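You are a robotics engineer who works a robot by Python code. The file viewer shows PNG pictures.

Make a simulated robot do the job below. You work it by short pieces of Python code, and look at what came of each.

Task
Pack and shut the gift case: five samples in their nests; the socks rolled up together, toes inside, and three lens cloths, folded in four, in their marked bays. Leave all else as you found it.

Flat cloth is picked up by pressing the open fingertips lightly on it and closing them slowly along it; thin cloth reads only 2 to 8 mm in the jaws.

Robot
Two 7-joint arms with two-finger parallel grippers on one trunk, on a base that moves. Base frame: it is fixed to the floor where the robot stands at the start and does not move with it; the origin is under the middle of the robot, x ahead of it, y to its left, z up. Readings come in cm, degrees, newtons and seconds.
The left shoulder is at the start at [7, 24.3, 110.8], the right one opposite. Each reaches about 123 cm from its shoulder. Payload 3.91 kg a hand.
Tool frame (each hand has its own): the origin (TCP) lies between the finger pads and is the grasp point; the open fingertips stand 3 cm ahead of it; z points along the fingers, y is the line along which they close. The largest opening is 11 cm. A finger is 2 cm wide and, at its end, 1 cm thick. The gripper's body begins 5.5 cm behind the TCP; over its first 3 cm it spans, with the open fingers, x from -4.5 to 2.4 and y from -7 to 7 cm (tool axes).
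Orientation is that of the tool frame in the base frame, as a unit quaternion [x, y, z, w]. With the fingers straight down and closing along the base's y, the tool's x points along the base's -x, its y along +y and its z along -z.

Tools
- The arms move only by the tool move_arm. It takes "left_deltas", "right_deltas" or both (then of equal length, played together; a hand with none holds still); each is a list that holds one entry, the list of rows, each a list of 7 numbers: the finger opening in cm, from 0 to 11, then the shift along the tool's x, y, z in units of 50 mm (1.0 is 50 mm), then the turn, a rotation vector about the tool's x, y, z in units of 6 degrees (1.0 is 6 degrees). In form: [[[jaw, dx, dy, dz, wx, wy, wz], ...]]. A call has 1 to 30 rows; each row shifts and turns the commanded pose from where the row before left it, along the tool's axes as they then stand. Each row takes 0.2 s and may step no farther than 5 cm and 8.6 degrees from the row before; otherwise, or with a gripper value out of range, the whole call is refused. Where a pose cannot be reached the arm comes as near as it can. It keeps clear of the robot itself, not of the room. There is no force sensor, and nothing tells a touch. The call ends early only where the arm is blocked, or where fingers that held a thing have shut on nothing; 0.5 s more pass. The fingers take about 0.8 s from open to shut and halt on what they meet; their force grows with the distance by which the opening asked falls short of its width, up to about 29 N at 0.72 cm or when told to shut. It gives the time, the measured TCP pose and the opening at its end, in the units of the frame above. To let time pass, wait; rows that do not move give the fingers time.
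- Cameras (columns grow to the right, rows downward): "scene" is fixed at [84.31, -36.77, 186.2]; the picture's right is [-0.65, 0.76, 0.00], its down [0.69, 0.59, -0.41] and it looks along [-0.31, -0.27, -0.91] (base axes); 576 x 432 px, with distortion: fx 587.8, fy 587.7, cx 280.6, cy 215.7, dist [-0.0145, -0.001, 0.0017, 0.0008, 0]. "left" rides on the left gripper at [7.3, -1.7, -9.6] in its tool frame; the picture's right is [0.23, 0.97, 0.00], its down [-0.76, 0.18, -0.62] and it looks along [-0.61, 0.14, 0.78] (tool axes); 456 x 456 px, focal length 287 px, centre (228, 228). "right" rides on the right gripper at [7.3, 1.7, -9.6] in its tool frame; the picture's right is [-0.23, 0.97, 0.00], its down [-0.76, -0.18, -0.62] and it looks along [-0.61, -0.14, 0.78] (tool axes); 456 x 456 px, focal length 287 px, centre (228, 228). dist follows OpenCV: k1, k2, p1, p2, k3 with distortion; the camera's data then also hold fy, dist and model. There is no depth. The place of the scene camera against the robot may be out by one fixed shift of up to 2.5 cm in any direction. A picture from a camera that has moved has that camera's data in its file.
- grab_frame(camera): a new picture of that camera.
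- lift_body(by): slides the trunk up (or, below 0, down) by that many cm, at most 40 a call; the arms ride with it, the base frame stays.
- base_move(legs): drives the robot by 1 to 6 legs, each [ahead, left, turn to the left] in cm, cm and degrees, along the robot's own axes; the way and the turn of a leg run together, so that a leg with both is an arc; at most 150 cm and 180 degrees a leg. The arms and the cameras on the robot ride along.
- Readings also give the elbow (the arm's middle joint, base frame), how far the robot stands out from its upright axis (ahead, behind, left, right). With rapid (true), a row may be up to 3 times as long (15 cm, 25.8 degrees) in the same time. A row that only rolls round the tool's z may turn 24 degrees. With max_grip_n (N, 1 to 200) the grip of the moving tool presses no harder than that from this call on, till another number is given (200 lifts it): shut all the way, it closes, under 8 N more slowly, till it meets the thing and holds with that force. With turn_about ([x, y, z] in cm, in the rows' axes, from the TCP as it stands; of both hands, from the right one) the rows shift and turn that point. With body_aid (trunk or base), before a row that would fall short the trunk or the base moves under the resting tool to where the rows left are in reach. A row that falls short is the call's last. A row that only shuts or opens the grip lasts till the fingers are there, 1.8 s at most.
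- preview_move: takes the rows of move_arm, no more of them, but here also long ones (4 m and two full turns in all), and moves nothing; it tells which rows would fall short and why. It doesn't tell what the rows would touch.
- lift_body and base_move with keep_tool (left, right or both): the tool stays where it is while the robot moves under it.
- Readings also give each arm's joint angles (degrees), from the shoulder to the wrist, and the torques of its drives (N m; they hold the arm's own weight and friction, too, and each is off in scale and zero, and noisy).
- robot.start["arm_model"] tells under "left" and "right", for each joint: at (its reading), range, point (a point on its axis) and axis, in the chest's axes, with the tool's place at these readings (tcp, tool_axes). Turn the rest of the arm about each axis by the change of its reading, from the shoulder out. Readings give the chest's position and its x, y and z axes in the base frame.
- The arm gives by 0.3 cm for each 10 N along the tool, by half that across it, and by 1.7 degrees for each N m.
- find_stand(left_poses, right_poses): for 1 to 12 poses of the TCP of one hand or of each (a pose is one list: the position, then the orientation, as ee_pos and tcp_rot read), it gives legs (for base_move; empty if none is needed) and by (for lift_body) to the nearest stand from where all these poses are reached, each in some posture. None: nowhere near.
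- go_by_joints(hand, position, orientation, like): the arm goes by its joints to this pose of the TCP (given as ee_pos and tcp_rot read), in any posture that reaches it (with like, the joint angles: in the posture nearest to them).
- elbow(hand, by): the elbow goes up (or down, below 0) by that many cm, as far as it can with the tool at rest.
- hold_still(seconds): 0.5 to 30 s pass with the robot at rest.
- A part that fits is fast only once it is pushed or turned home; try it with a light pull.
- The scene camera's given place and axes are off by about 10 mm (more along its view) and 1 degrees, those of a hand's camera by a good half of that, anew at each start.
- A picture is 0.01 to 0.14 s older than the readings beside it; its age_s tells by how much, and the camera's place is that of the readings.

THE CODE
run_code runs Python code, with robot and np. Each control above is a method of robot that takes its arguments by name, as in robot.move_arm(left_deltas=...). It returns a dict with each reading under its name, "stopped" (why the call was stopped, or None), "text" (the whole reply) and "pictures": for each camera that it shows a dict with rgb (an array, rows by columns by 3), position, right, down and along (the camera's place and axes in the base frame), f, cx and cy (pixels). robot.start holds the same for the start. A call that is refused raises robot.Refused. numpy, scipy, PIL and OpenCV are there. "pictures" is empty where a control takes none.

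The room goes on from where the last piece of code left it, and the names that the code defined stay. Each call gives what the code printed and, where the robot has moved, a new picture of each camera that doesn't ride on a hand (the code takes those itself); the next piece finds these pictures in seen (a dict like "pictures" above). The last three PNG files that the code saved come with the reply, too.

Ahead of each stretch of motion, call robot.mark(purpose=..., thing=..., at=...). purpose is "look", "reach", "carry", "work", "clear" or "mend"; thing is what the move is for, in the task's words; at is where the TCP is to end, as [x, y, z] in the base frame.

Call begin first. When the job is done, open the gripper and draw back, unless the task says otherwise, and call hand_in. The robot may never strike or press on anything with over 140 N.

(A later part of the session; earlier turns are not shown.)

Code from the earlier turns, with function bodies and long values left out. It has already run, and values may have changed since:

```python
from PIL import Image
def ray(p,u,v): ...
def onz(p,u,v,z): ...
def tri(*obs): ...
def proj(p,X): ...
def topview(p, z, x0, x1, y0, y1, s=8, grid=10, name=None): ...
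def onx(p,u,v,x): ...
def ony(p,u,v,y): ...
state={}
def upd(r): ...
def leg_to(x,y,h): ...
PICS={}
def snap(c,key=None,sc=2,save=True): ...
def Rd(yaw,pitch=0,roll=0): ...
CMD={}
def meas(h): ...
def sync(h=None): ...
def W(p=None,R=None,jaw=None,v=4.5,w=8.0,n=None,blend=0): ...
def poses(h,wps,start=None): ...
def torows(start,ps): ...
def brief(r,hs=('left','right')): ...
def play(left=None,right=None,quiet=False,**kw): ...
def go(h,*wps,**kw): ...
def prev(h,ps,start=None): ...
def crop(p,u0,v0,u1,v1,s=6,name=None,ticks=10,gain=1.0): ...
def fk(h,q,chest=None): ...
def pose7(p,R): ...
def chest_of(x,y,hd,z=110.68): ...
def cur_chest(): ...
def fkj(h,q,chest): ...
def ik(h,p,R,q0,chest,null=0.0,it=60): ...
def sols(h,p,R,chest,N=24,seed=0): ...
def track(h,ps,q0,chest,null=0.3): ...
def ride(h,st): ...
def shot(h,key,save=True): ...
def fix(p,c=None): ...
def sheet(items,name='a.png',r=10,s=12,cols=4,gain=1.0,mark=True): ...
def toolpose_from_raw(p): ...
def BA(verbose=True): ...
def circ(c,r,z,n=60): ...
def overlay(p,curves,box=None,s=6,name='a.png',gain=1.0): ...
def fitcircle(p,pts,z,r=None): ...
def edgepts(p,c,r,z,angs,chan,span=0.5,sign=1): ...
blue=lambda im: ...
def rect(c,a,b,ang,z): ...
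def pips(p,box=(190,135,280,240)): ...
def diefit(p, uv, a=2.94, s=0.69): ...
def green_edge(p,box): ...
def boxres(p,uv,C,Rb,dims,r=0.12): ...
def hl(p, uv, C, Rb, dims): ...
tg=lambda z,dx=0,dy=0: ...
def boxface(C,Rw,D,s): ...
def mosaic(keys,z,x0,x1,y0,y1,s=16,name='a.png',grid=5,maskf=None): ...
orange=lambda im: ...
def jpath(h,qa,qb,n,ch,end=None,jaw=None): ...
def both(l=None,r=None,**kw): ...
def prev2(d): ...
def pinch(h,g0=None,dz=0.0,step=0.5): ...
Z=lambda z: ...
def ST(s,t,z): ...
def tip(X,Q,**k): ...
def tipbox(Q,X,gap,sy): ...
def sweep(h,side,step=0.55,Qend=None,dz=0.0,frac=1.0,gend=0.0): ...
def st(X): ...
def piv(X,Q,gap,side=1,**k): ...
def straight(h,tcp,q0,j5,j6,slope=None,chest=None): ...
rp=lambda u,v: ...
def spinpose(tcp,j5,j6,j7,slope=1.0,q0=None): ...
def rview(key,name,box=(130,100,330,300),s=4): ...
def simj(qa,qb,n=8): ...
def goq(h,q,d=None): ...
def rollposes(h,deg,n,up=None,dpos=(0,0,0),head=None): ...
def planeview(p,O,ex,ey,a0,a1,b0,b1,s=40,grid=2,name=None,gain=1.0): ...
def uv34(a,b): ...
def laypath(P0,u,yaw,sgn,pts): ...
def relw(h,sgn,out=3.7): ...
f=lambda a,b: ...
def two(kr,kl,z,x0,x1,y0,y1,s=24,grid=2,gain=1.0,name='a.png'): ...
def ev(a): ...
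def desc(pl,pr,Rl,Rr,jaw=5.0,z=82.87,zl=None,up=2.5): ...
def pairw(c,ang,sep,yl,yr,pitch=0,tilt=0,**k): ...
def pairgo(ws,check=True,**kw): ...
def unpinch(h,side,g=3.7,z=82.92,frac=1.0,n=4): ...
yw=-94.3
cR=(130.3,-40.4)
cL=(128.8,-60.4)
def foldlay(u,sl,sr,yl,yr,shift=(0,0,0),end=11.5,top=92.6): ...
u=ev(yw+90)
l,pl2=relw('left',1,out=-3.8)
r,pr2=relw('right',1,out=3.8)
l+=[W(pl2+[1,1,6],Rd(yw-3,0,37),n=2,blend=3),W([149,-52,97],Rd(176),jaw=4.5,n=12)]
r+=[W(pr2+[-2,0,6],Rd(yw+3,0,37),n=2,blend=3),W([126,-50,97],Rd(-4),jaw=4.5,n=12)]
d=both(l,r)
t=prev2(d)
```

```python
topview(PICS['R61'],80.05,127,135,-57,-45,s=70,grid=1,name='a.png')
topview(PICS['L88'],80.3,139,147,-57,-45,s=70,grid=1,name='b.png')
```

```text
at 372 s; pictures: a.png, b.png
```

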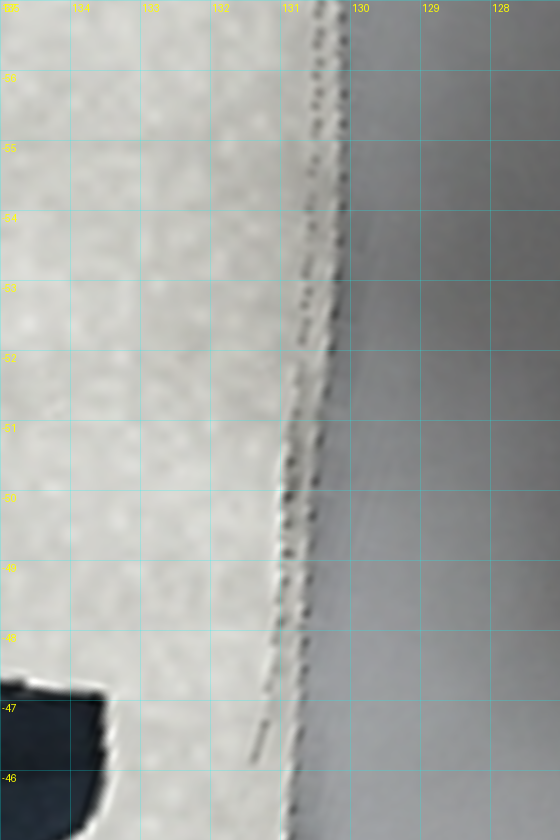

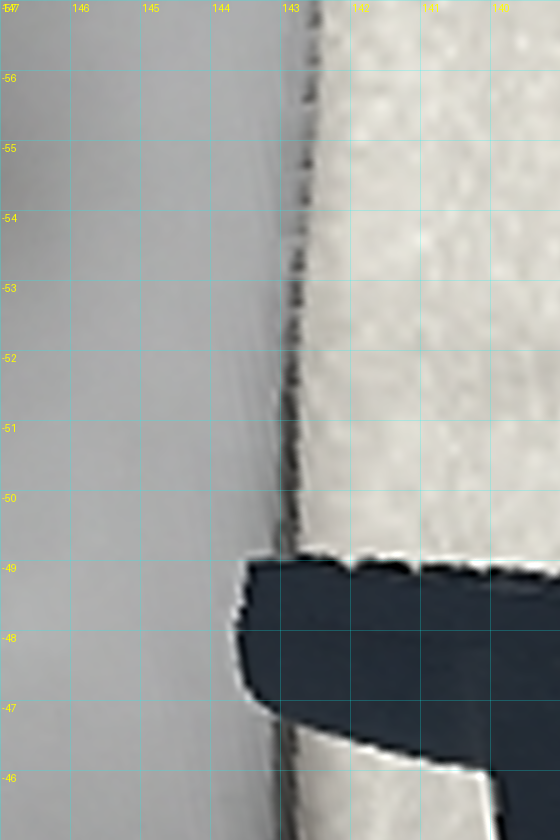

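```python
def fdesc(cl,cr,yaw,pl=9,pr=7,jaw=4.5,zl=80.03,zr=79.97):
    Ql,Qr=Rd(yaw+180,pl),Rd(yaw,pr);e=ev(yaw)
    l=[tip(np.array([cl[0],cl[1],zl+2.5])+e*0.5,Ql,jaw=jaw,v=4.0,blend=.5),tip([cl[0],cl[1],zl],Ql,jaw=jaw,v=1.2)]
    r=[tip(np.array([cr[0],cr[1],zr+2.5])-e*0.5,Qr,jaw=jaw,v=4.0,blend=.5),tip([cr[0],cr[1],zr],Qr,jaw=jaw,v=1.2)]
    return both(l,r)
d=fdesc((141.95,-51.7),(131.3,-50.97),-4.5);t=prev2(d);print(t)
if 'short' not in t:
    play(**d);shot('right','R62');shot('left','L89')
```

```text
every row is in reach
t=374.1 left: pos [142.42 -51.86  83.09] err [ 0.   -0.12  0.1 ] rot err [ 0.1  0.5 -0. ] gap 4.51 elbow [192.6, -36.2, 110.0] q [61.0, 29.1, -86.9, 99.5, 65.4, -75.1, -18.8]
t=374.1 right: pos [130.86 -50.95  83.18] err [-0.08 -0.01  0.23] rot err [-0.2  0.  -0.1] gap 4.49 elbow [91.4, -29.5, 129.2] q [86.8, 36.8, -121.0, 104.0, 80.6, -52.2, -20.7]
at 374 s; pictures: scene, right.png, left.png
```

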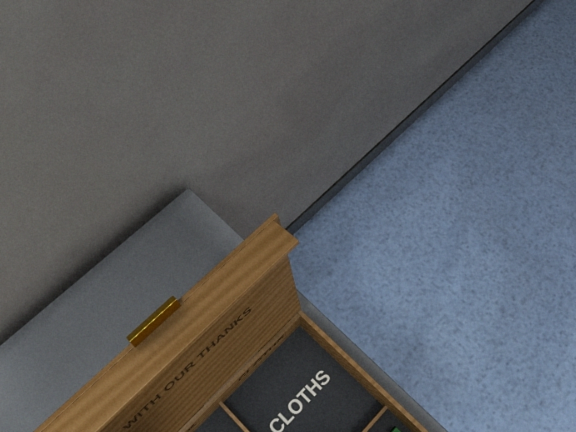

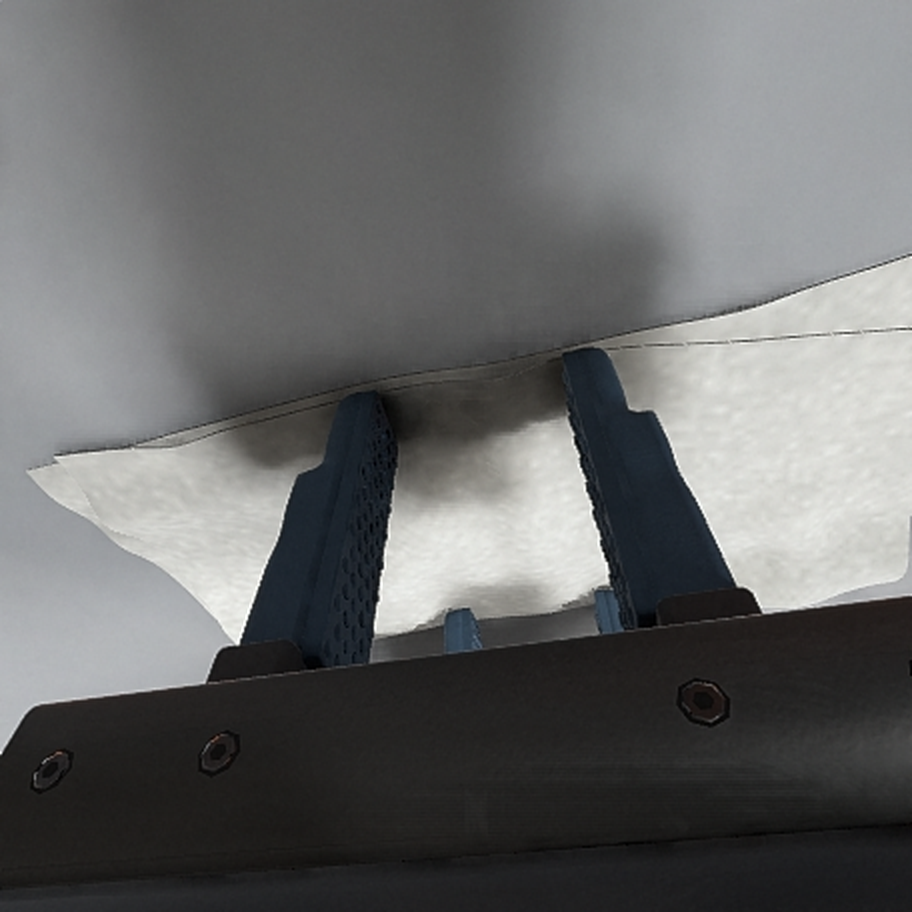

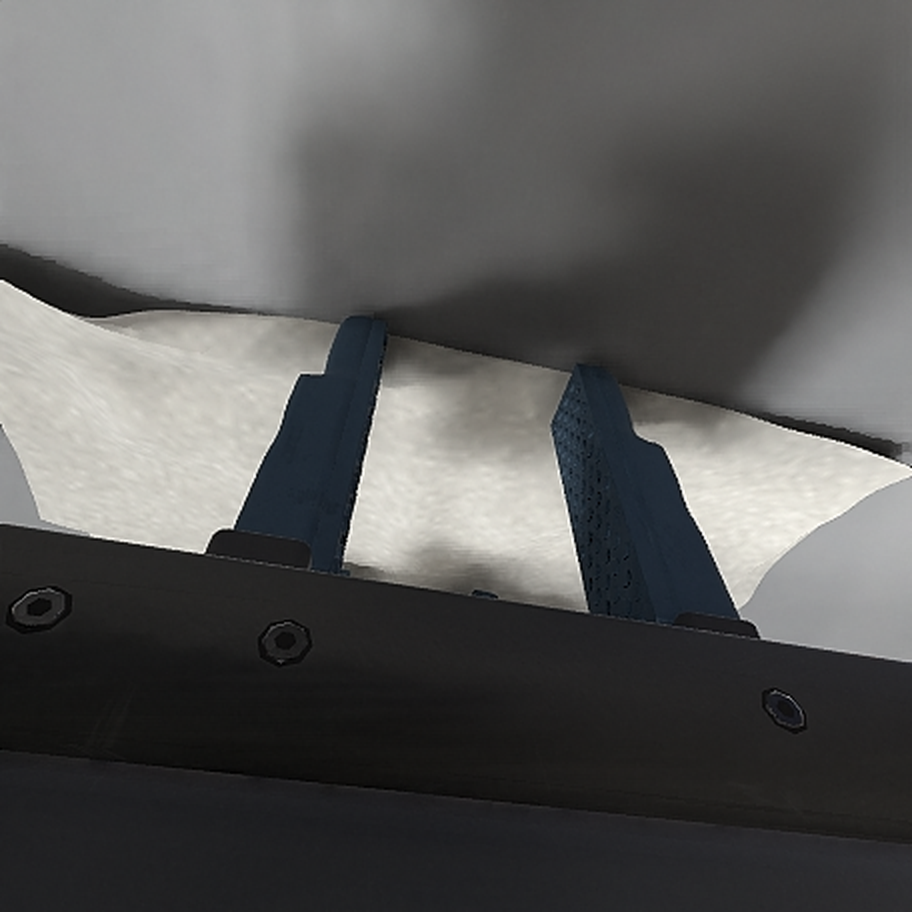

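```python
play(left=sweep('left',1,step=0.4,frac=0,dz=-0.12),right=sweep('right',1,step=0.4,frac=0,dz=-0.06));shot('right','R63');shot('left','L90')
crop(PICS['R63'],190,150,290,230,8,'a.png',ticks=0,gain=1.6)
```

```text
t=382.9 left: pos [142.33 -51.89  83.09] err [-0.09 -0.15  0.22] rot err [-0.1  0.2 -0.1] gap 0.39 elbow [192.6, -36.1, 109.9] q [60.8, 29.1, -86.7, 99.5, 65.3, -74.9, -18.7]
t=382.9 right: pos [130.88 -50.99  83.17] err [-0.06 -0.05  0.28] rot err [-0.  -0.3  0.3] gap 0.85 elbow [91.29, -29.4, 129.1] q [86.6, 36.9, -120.8, 103.9, 80.7, -52.0, -20.6]
at 383 s; pictures: scene, right.png, left.png, a.png
```

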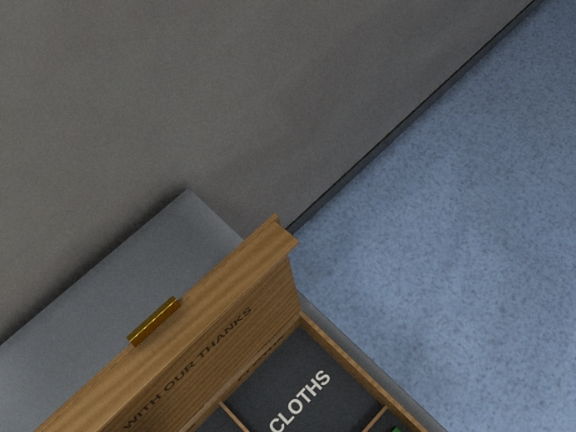

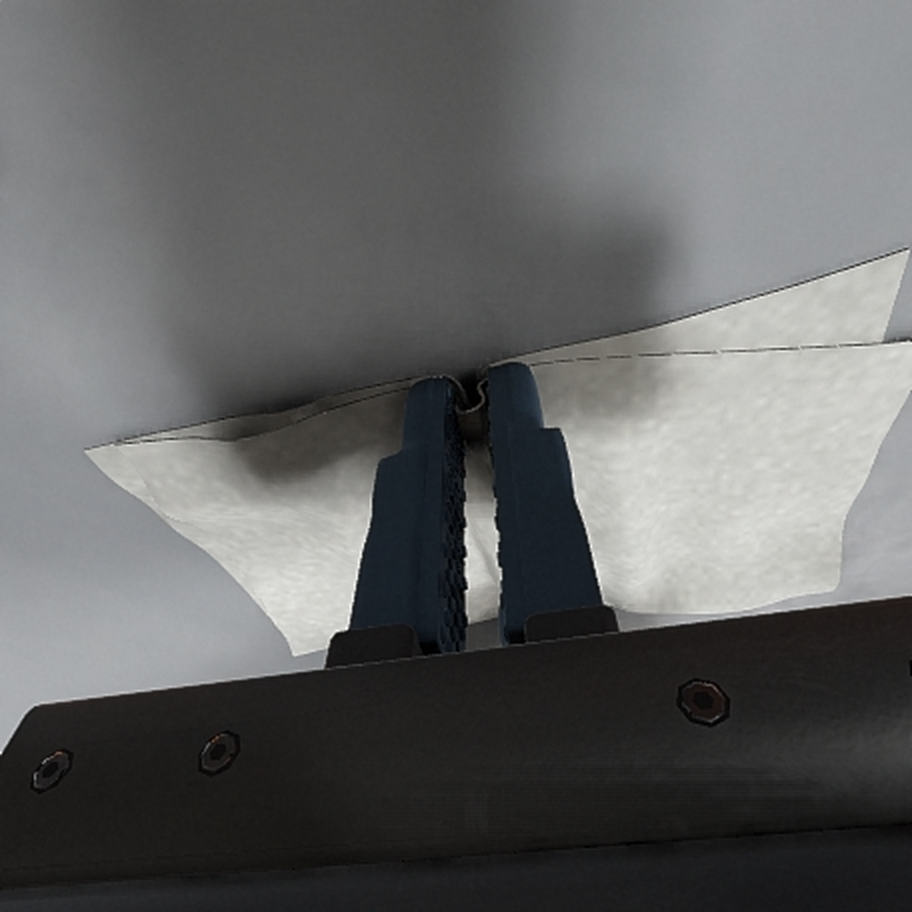

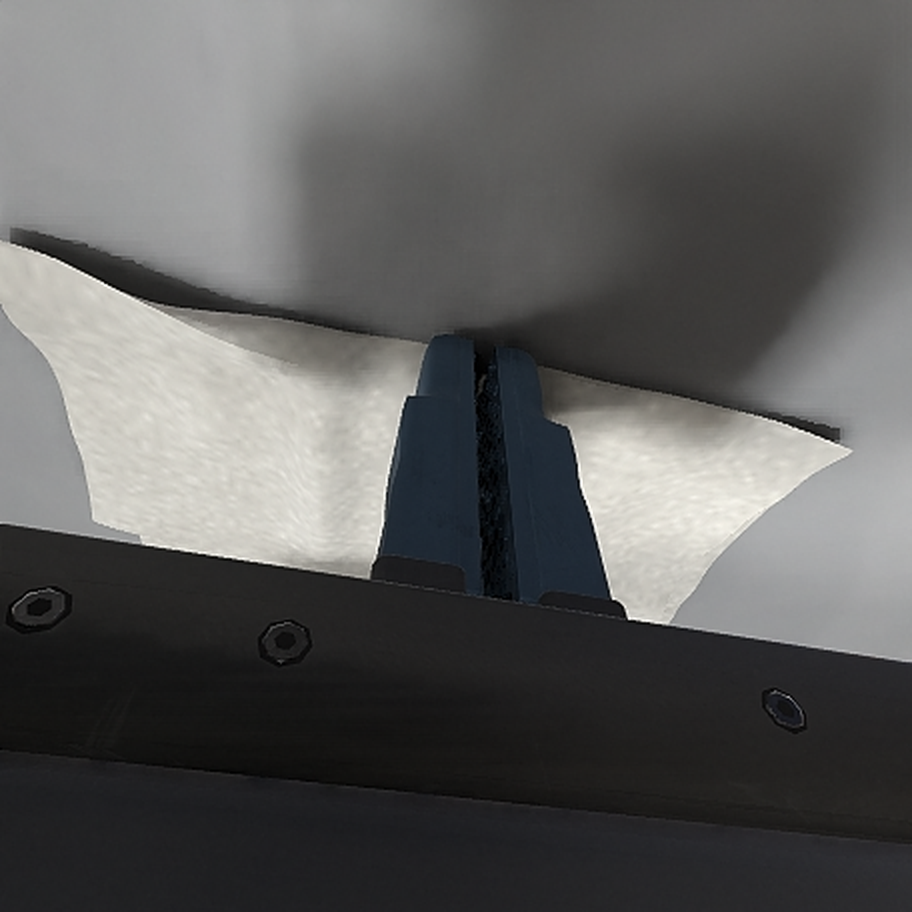

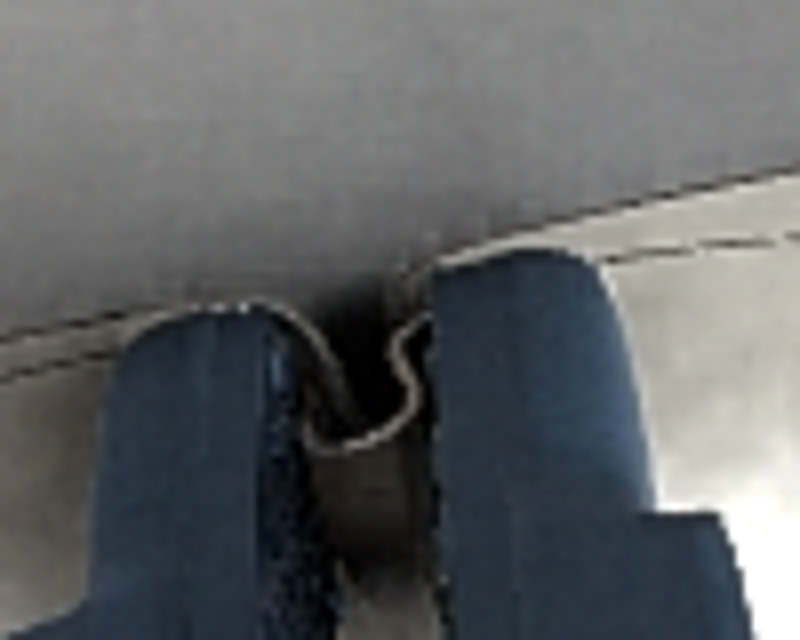

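```python
def repinch(h,side,g0,extra=0.9,lift=0.55):
    p,q,j=CMD[h];y=q.apply([0,side,0]);y[2]=0;g=g0+extra
    ps=[(p+Z(lift),q,0.0),(p+Z(lift)+y*extra/2,q,g),(p+Z(lift+.02)+y*extra/2,q,g),(p+y*extra/2,q,g),(p+y*extra/2-Z(.01),q,g),(p+y*0.1,q,0.0),(p,q,0.0),(p,q,0.0)]
    return ps
robot.mark(purpose='mend',thing='white lens cloth',at=CMD['right'][0].round(1).tolist())
play(right=repinch('right',-1,0.85));shot('right','R64',save=False)
crop(PICS['R64'],190,150,290,230,8,'a.png',ticks=0,gain=1.6)
```

```text
t=384.7 right: pos [130.82 -50.97  83.12] err [-0.12 -0.03  0.23] rot err [ 0.1 -0.3  0.2] gap 0.87 elbow [91.2, -29.3, 128.9] q [86.4, 37.1, -120.6, 104.1, 80.2, -52.2, -20.4]
at 385 s; pictures: scene, a.png
```

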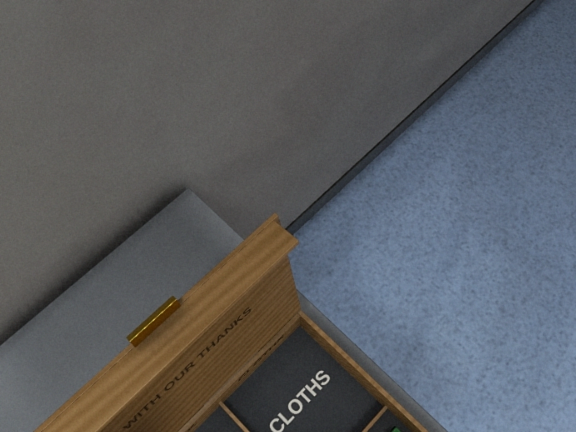

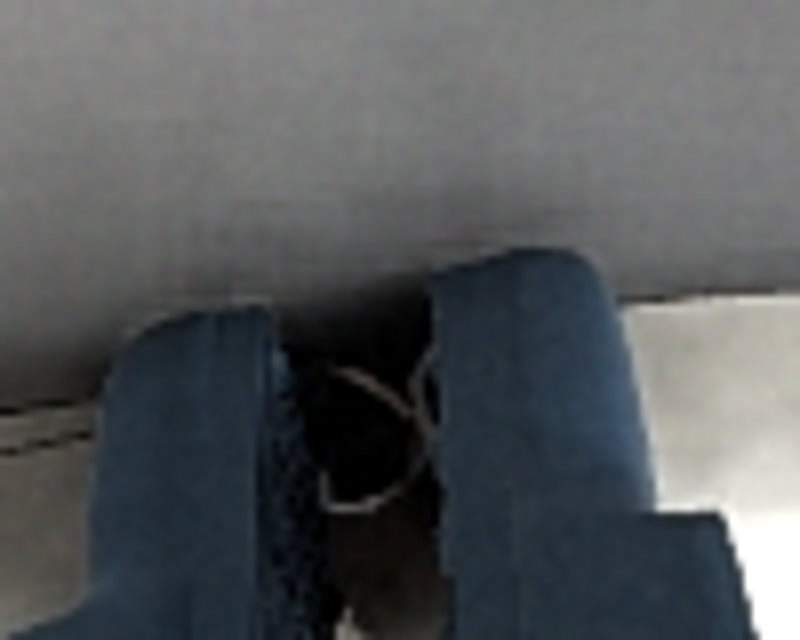

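```python
shot('right','R64');shot('left','L91')
im=PICS['R64']['rgb'].astype(float)/255
g=(np.clip(im,0,1)**0.5*255).astype(np.uint8)
Image.fromarray(g).crop((215,175,260,230)).resize((45*16,55*16),Image.BICUBIC).rotate(180).save('a.png')
```

```text
at 385 s; pictures: right.png, left.png, a.png
```

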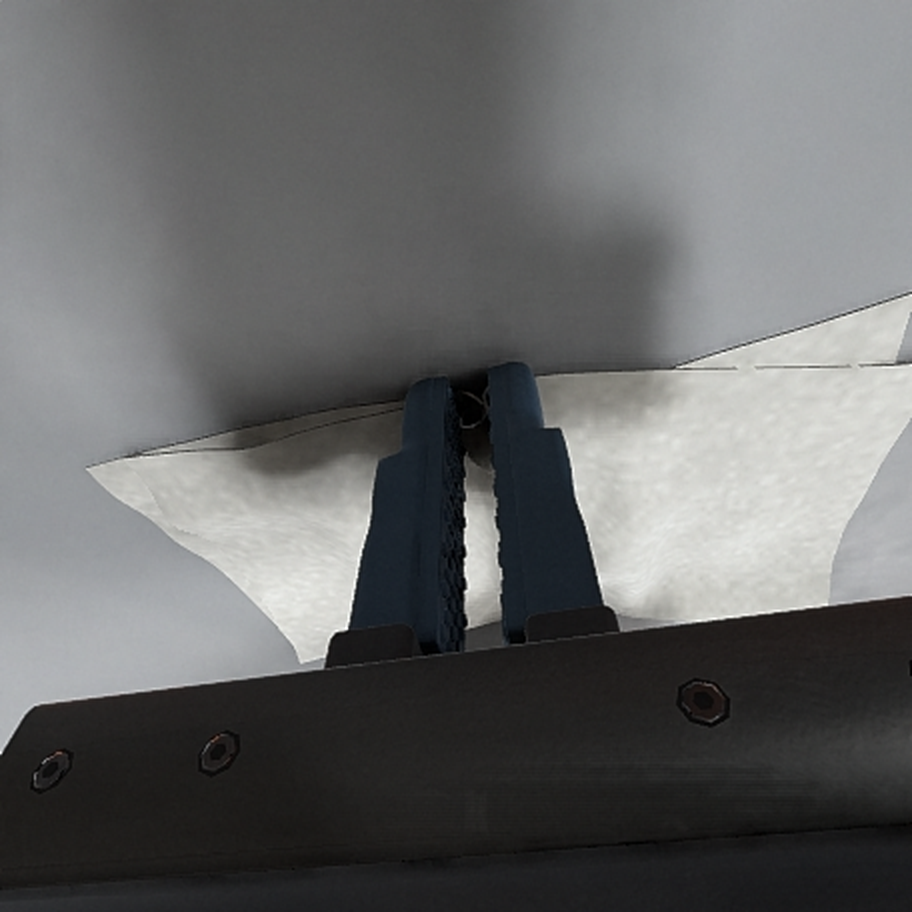

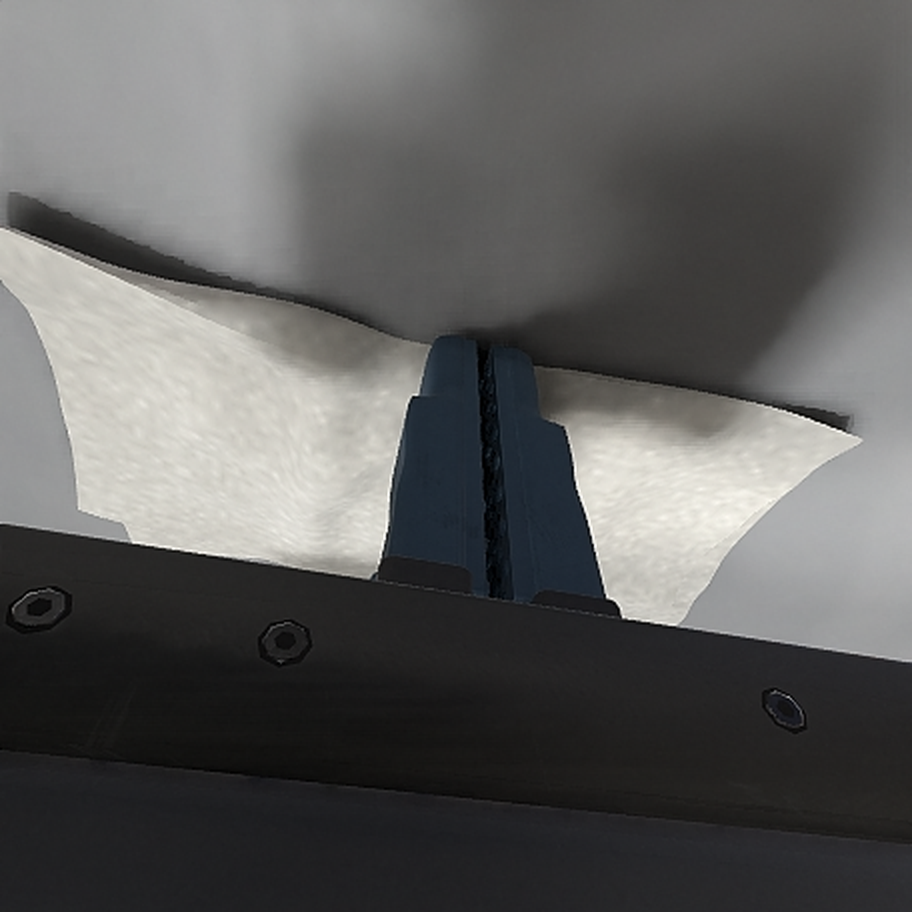

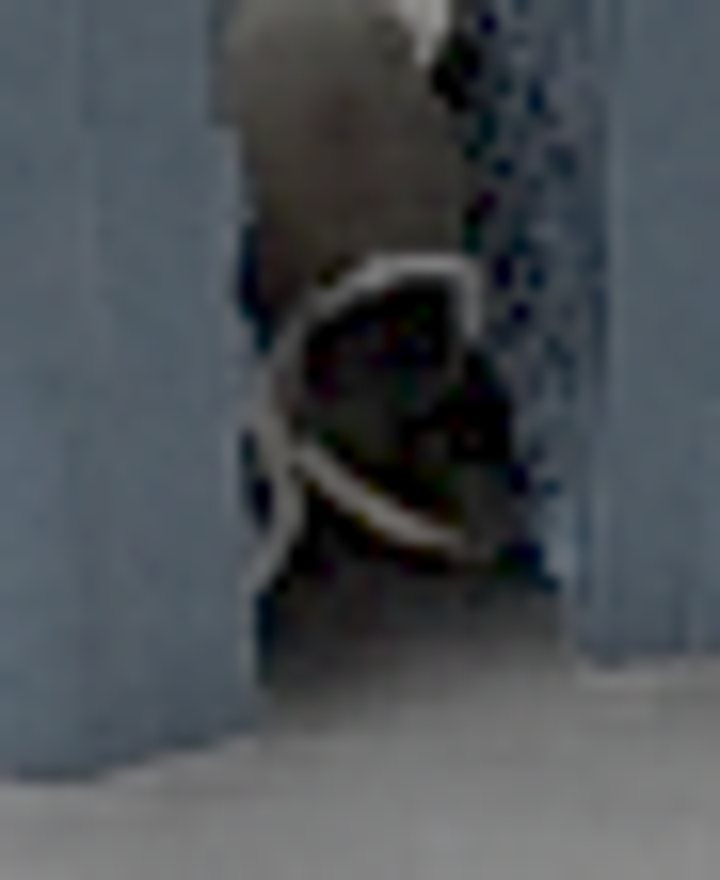

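```python
print(state['left_finger_gap'],state['left_ee_pos'])
d=both([W(CMD['left'][0]+Z(3.2),v=1.2)],[W(CMD['right'][0]+Z(3.2),v=1.2)]);play(**d);shot('right','R65');shot('left','L92')
im=PICS['R65']['rgb'].astype(float)/255
g=(np.clip(im,0,1)**0.7*255).astype(np.uint8)
Image.fromarray(g).crop((180,130,300,230)).resize((120*8,100*8),Image.BICUBIC).rotate(180).save('a.png')
```

```text
0.23 [142.34, -51.87, 83.09]
t=385.9 left: pos [142.33 -51.86  85.96] err [-0.09 -0.12 -0.11] rot err [ 0.1  0.3 -0.1] gap 0.23 elbow [193.0, -36.5, 111.1] q [62.2, 29.6, -85.7, 101.5, 66.6, -76.9, -17.8]
t=385.9 right: pos [130.79 -50.97  86.23] err [-0.15 -0.03  0.14] rot err [ 0.1 -0.3  0.3] gap 0.87 elbow [90.5, -28.9, 130.9] q [88.8, 38.0, -120.2, 106.2, 81.7, -53.7, -20.2]
at 386 s; pictures: scene, right.png, left.png, a.png
```

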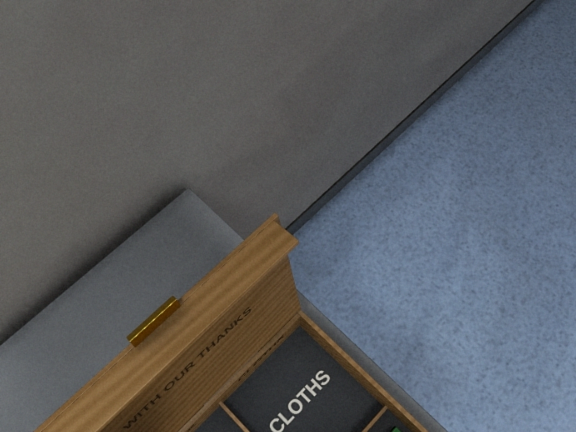

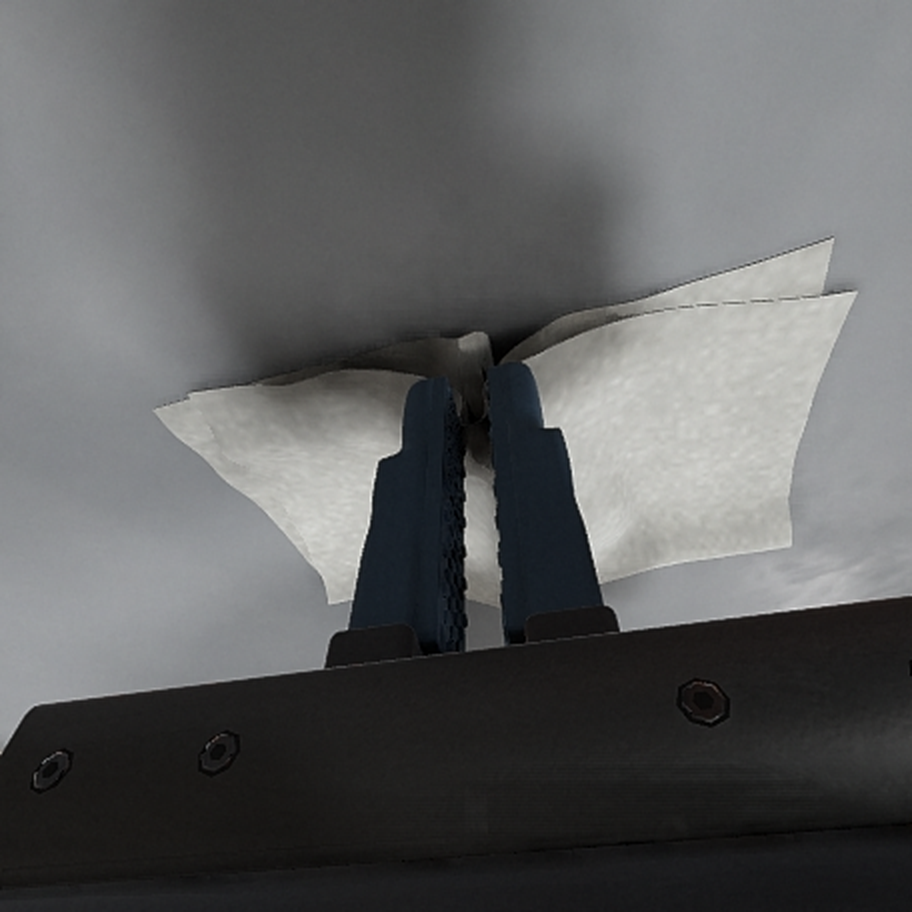

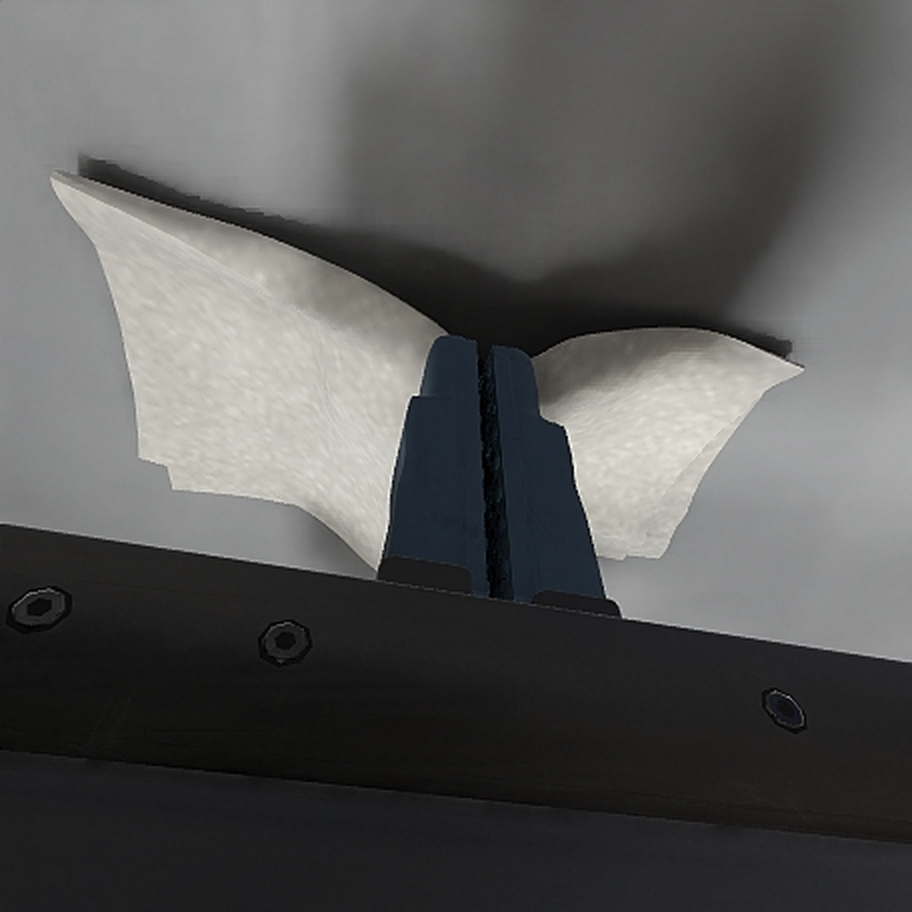

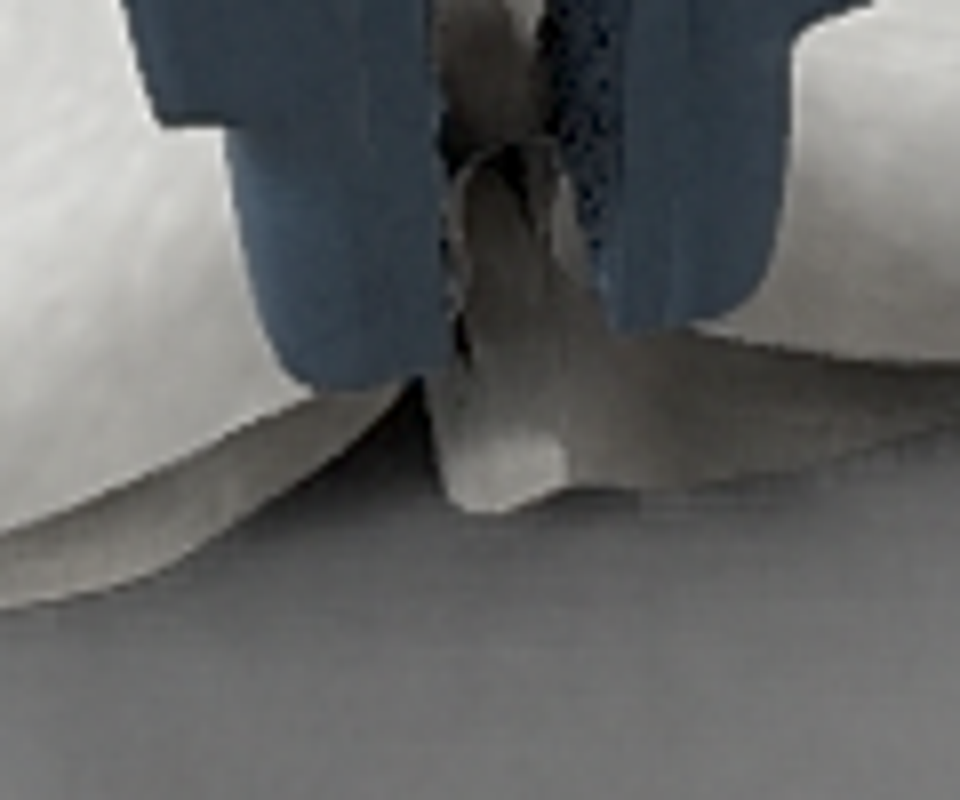

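```python
p=PICS['R65']
for nm,uv in (('ridge foot',(480,332)),('b',(440,336)),('b',(380,345)),('b',(300,372)),('f',(560,316)),('f',(620,303)),('bb',(153,409)),('tb',(190,393)),('bf',(833,238)),('tf',(857,292)),('ff',(792,546)),('fb',(329,604))):
    print(nm,onz(p,uv[0]/2,uv[1]/2,80.1).round(2))
topview(p,80.1,126,146,-64,-37,s=32,grid=1,name='a.png')
print(CMD['right'][0]+CMD['right'][1].apply([0,0,3]),CMD['left'][0]+CMD['left'][1].apply([0,0,3]))
```

```text
ridge foot [131.36 -50.76  80.1 ]
b [131.12 -51.92  80.1 ]
b [130.86 -53.71  80.1 ]
b [131.   -56.44  80.1 ]
f [131.57 -48.43  80.1 ]
f [131.69 -46.74  80.1 ]
bb [130.83 -61.67  80.1 ]
tb [130.64 -60.13  80.1 ]
bf [131.5  -41.24  80.1 ]
tf [133.44 -40.35  80.1 ]
ff [146.22 -40.85  80.1 ]
fb [143.93 -61.94  80.1 ]
[131.3  -50.97  83.11] [141.95 -51.7   83.11]
at 386 s; pictures: a.png
```

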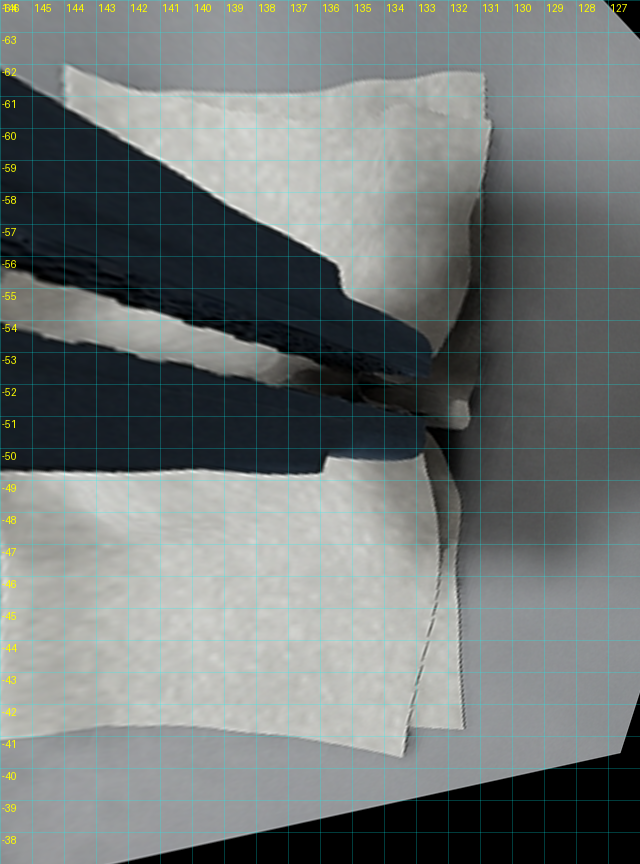

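```python
e=ev(-4.5);Ql,Qr=CMD['left'][1],CMD['right'][1]
TL=np.array([141.95,-51.7,80.5]);TR=np.array([131.3,-50.97,0])
l=poses('left',[tip(TL,Ql,n=5)])
r=poses('right',[tip(TR+e*2.4+Z(82.6),Qr,n=3,blend=.6),tip(TR+e*2.4+Z(80.9),Qr,n=2),W(jaw=4.5,n=1),tip(TR+e*2.3+Z(80.95),Qr,n=1),tip(TR-e*1.5+Z(82.5),Qr,n=3)])
d=dict(left=l,right=r);t=prev2(d);print(t)
if 'short' not in t:
    play(**d);shot('right','R66');shot('left','L93');topview(PICS['R66'],80.1,126,146,-64,-37,s=32,grid=1,name='a.png')
```

```text
every row is in reach
t=388.6 left: pos [142.36 -51.83  83.37] err [-0.06 -0.09 -0.09] rot err [-0.   0.3 -0.1] gap 0.23 elbow [192.7, -36.0, 109.9] q [60.7, 29.2, -86.3, 99.8, 65.2, -75.3, -18.6]
t=388.6 right: pos [129.38 -50.81  85.63] err [-0.06  0.01  0.15] rot err [ 0.1 -0.3  0.2] gap 4.46 elbow [89.8, -28.3, 130.9] q [88.8, 38.9, -121.1, 106.0, 81.8, -52.9, -21.4]
at 389 s; pictures: scene, right.png, left.png, a.png
```

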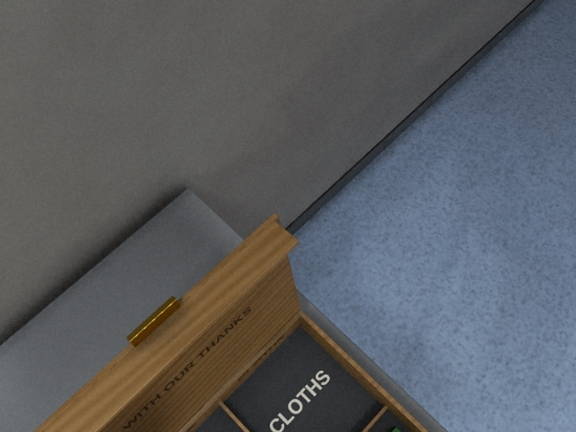

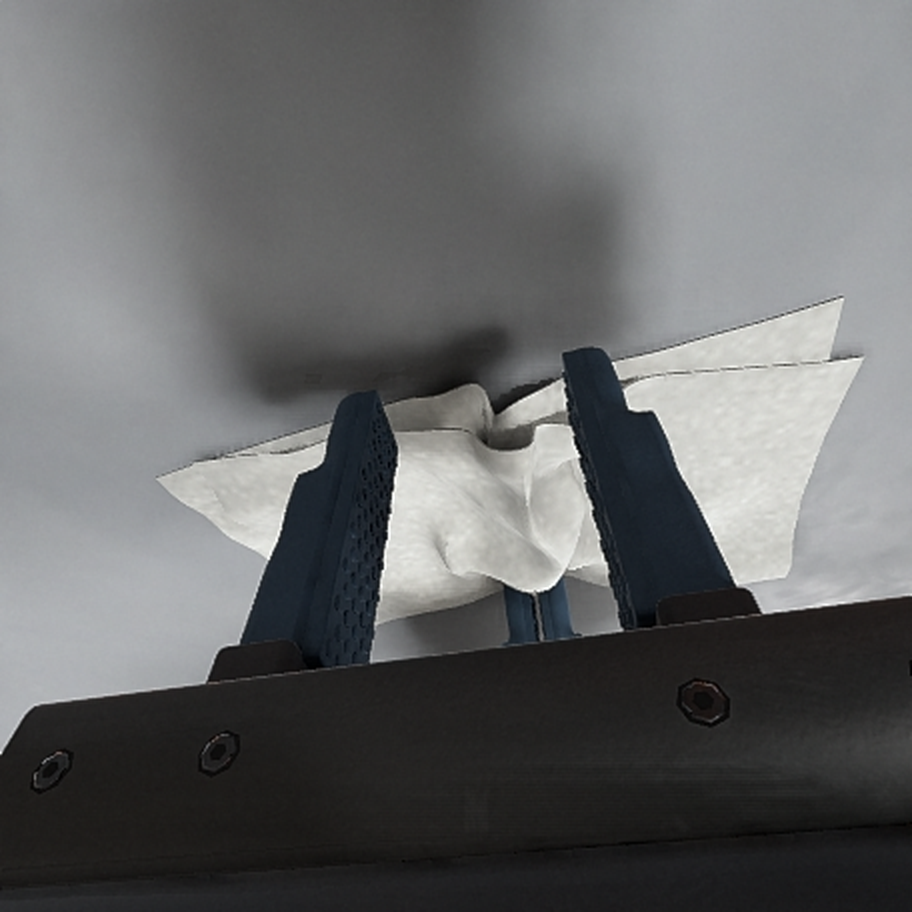

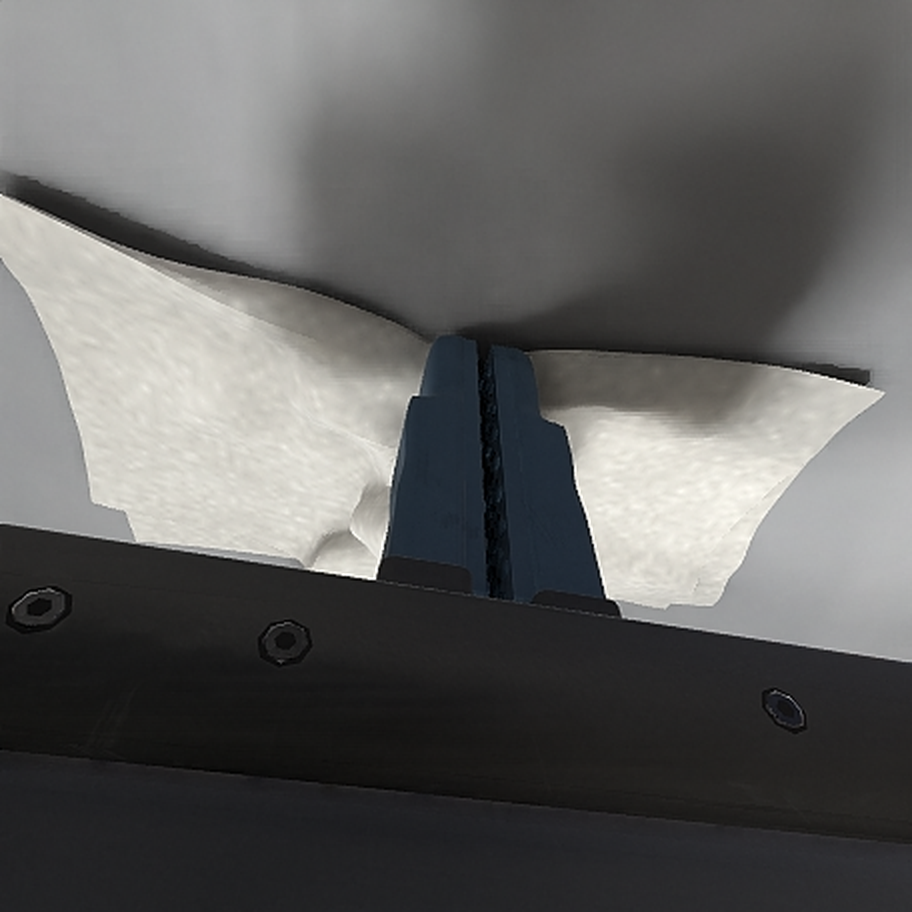

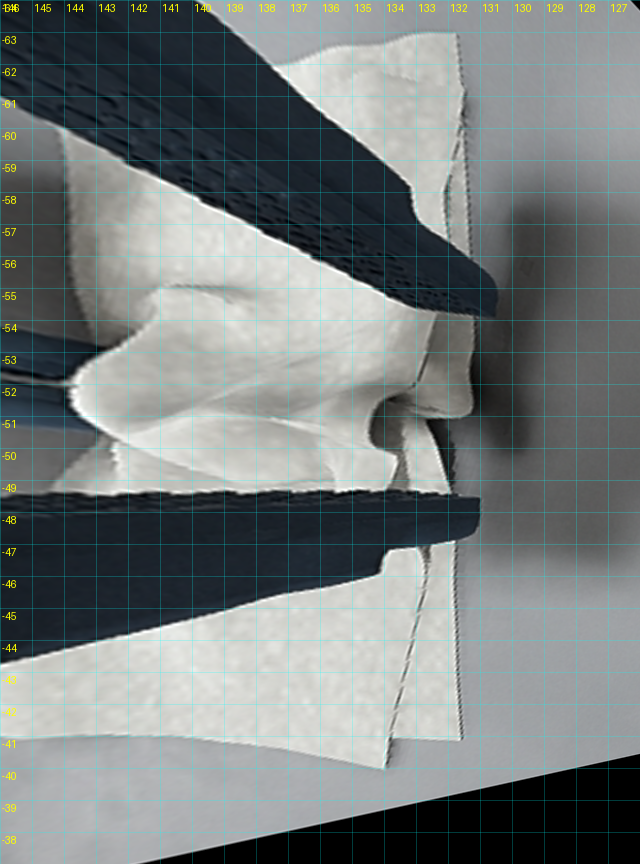

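```python
Qr=Rd(-4.5,0);Ql=Rd(175.5,15)
TR=np.array([131.5,-51.2,79.85])
d=both([tip(TL+Z(.1),Ql,n=3),tip(TL+Z(.1),Ql,n=2)],[tip(TR+Z(1.8),Qr,jaw=3.3,n=3),tip(TR,Qr,jaw=3.3,n=2)]);t=prev2(d);print(t)
if 'short' not in t:
    play(**d);shot('right','R67',save=False);crop(PICS['R67'],160,140,320,260,6,'a.png',ticks=0,gain=1.2)
    play(right=sweep('right',1,step=0.45,frac=0,dz=-0.04));shot('right','R68');crop(PICS['R68'],160,140,320,260,6,'b.png',ticks=0,gain=1.2)
```

```text
every row is in reach
t=390.1 left: pos [142.67 -51.86  83.43] err [-0.05 -0.1  -0.07] rot err [ 0.1  0.7 -0.2] gap 0.23 elbow [194.3, -34.9, 109.2] q [58.9, 31.0, -84.4, 100.6, 66.6, -70.9, -20.9]
t=390.1 right: pos [131.46 -51.23  83.1 ] err [-0.04 -0.03  0.25] rot err [-0.  -0.2  0.2] gap 3.27 elbow [93.9, -31.5, 130.1] q [87.9, 33.4, -122.5, 103.3, 78.7, -57.5, -16.4]
t=397.3 right: pos [131.49 -51.18  83.11] err [-0.01  0.02  0.3 ] rot err [ 0.2 -0.5  0.2] gap 0.85 elbow [93.8, -31.4, 130.0] q [87.8, 33.6, -122.4, 103.4, 78.5, -57.2, -16.4]
at 397 s; pictures: scene, a.png, right.png, b.png
```

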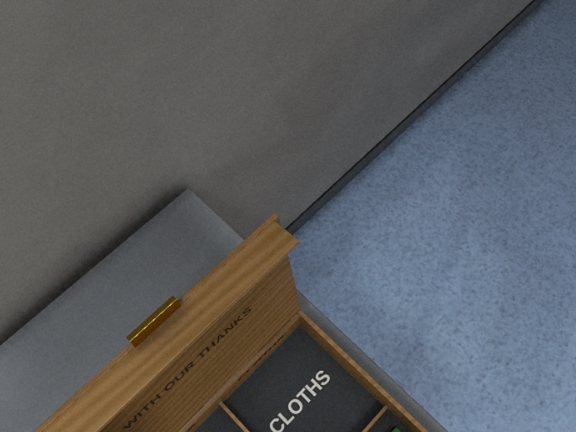

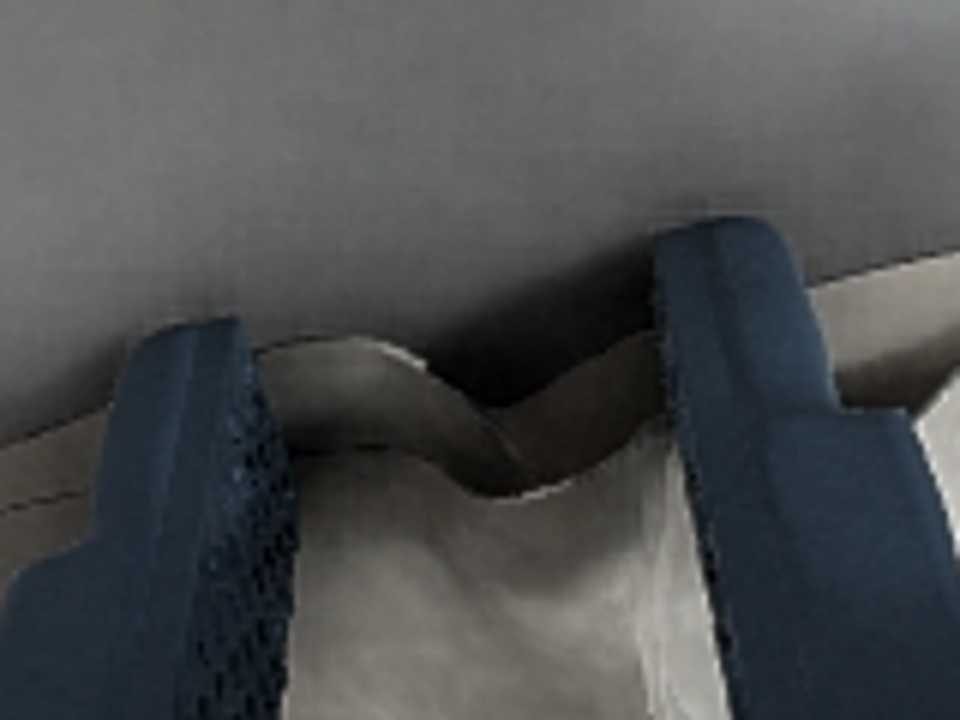

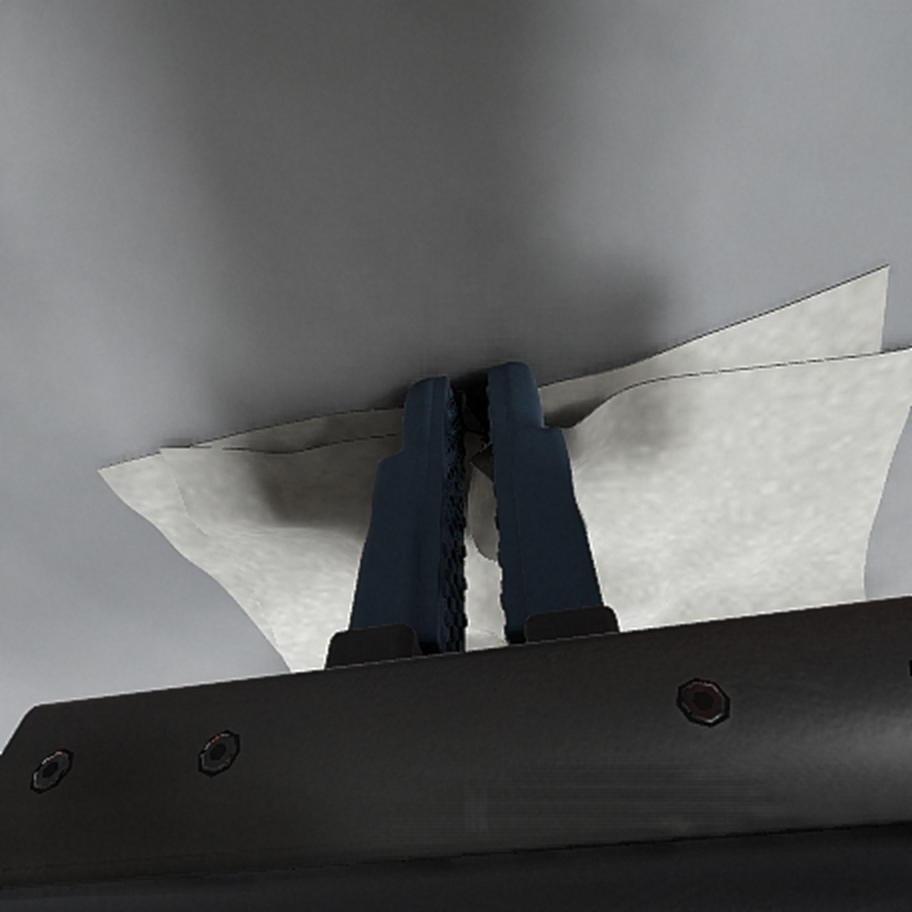

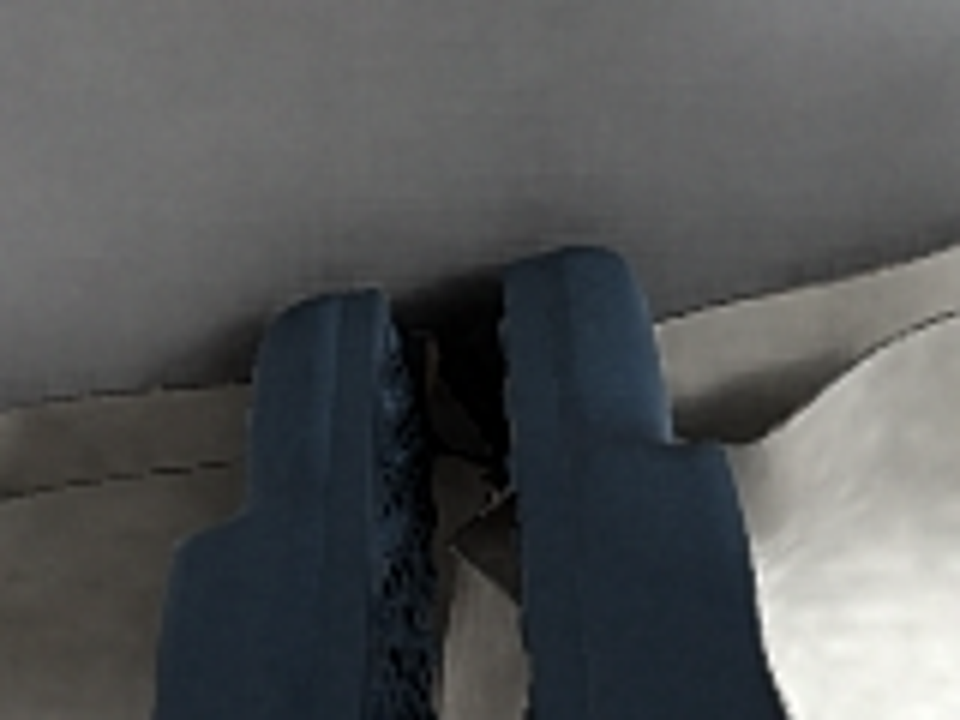

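```python
robot.mark(purpose='carry',thing='white lens cloth',at=[64.5,-38,84])
d=both([W(CMD['left'][0]+Z(3.8),v=1.3)],[W(CMD['right'][0]+Z(4.2),v=1.3)]);play(**d);shot('right','R69');shot('left','L94')
im=PICS['R69']['rgb'].astype(float)/255
g=(np.clip(im,0,1)**0.7*255).astype(np.uint8)
Image.fromarray(g).crop((180,130,300,250)).resize((120*8,120*8),Image.BICUBIC).rotate(180).save('a.png')
```

```text
t=398.6 left: pos [142.66 -51.87  87.2 ] err [-0.06 -0.11 -0.1 ] rot err [ 0.1  0.7 -0.2] gap 0.23 elbow [194.8, -35.6, 111.0] q [61.2, 31.7, -83.7, 103.0, 68.5, -72.9, -19.6]
t=398.6 right: pos [131.45 -51.19  87.16] err [-0.05  0.01  0.15] rot err [ 0.1 -0.3  0.2] gap 0.74 elbow [93.0, -30.9, 132.5] q [90.9, 34.6, -121.8, 105.9, 80.7, -59.3, -16.5]
at 399 s; pictures: scene, right.png, left.png, a.png
```

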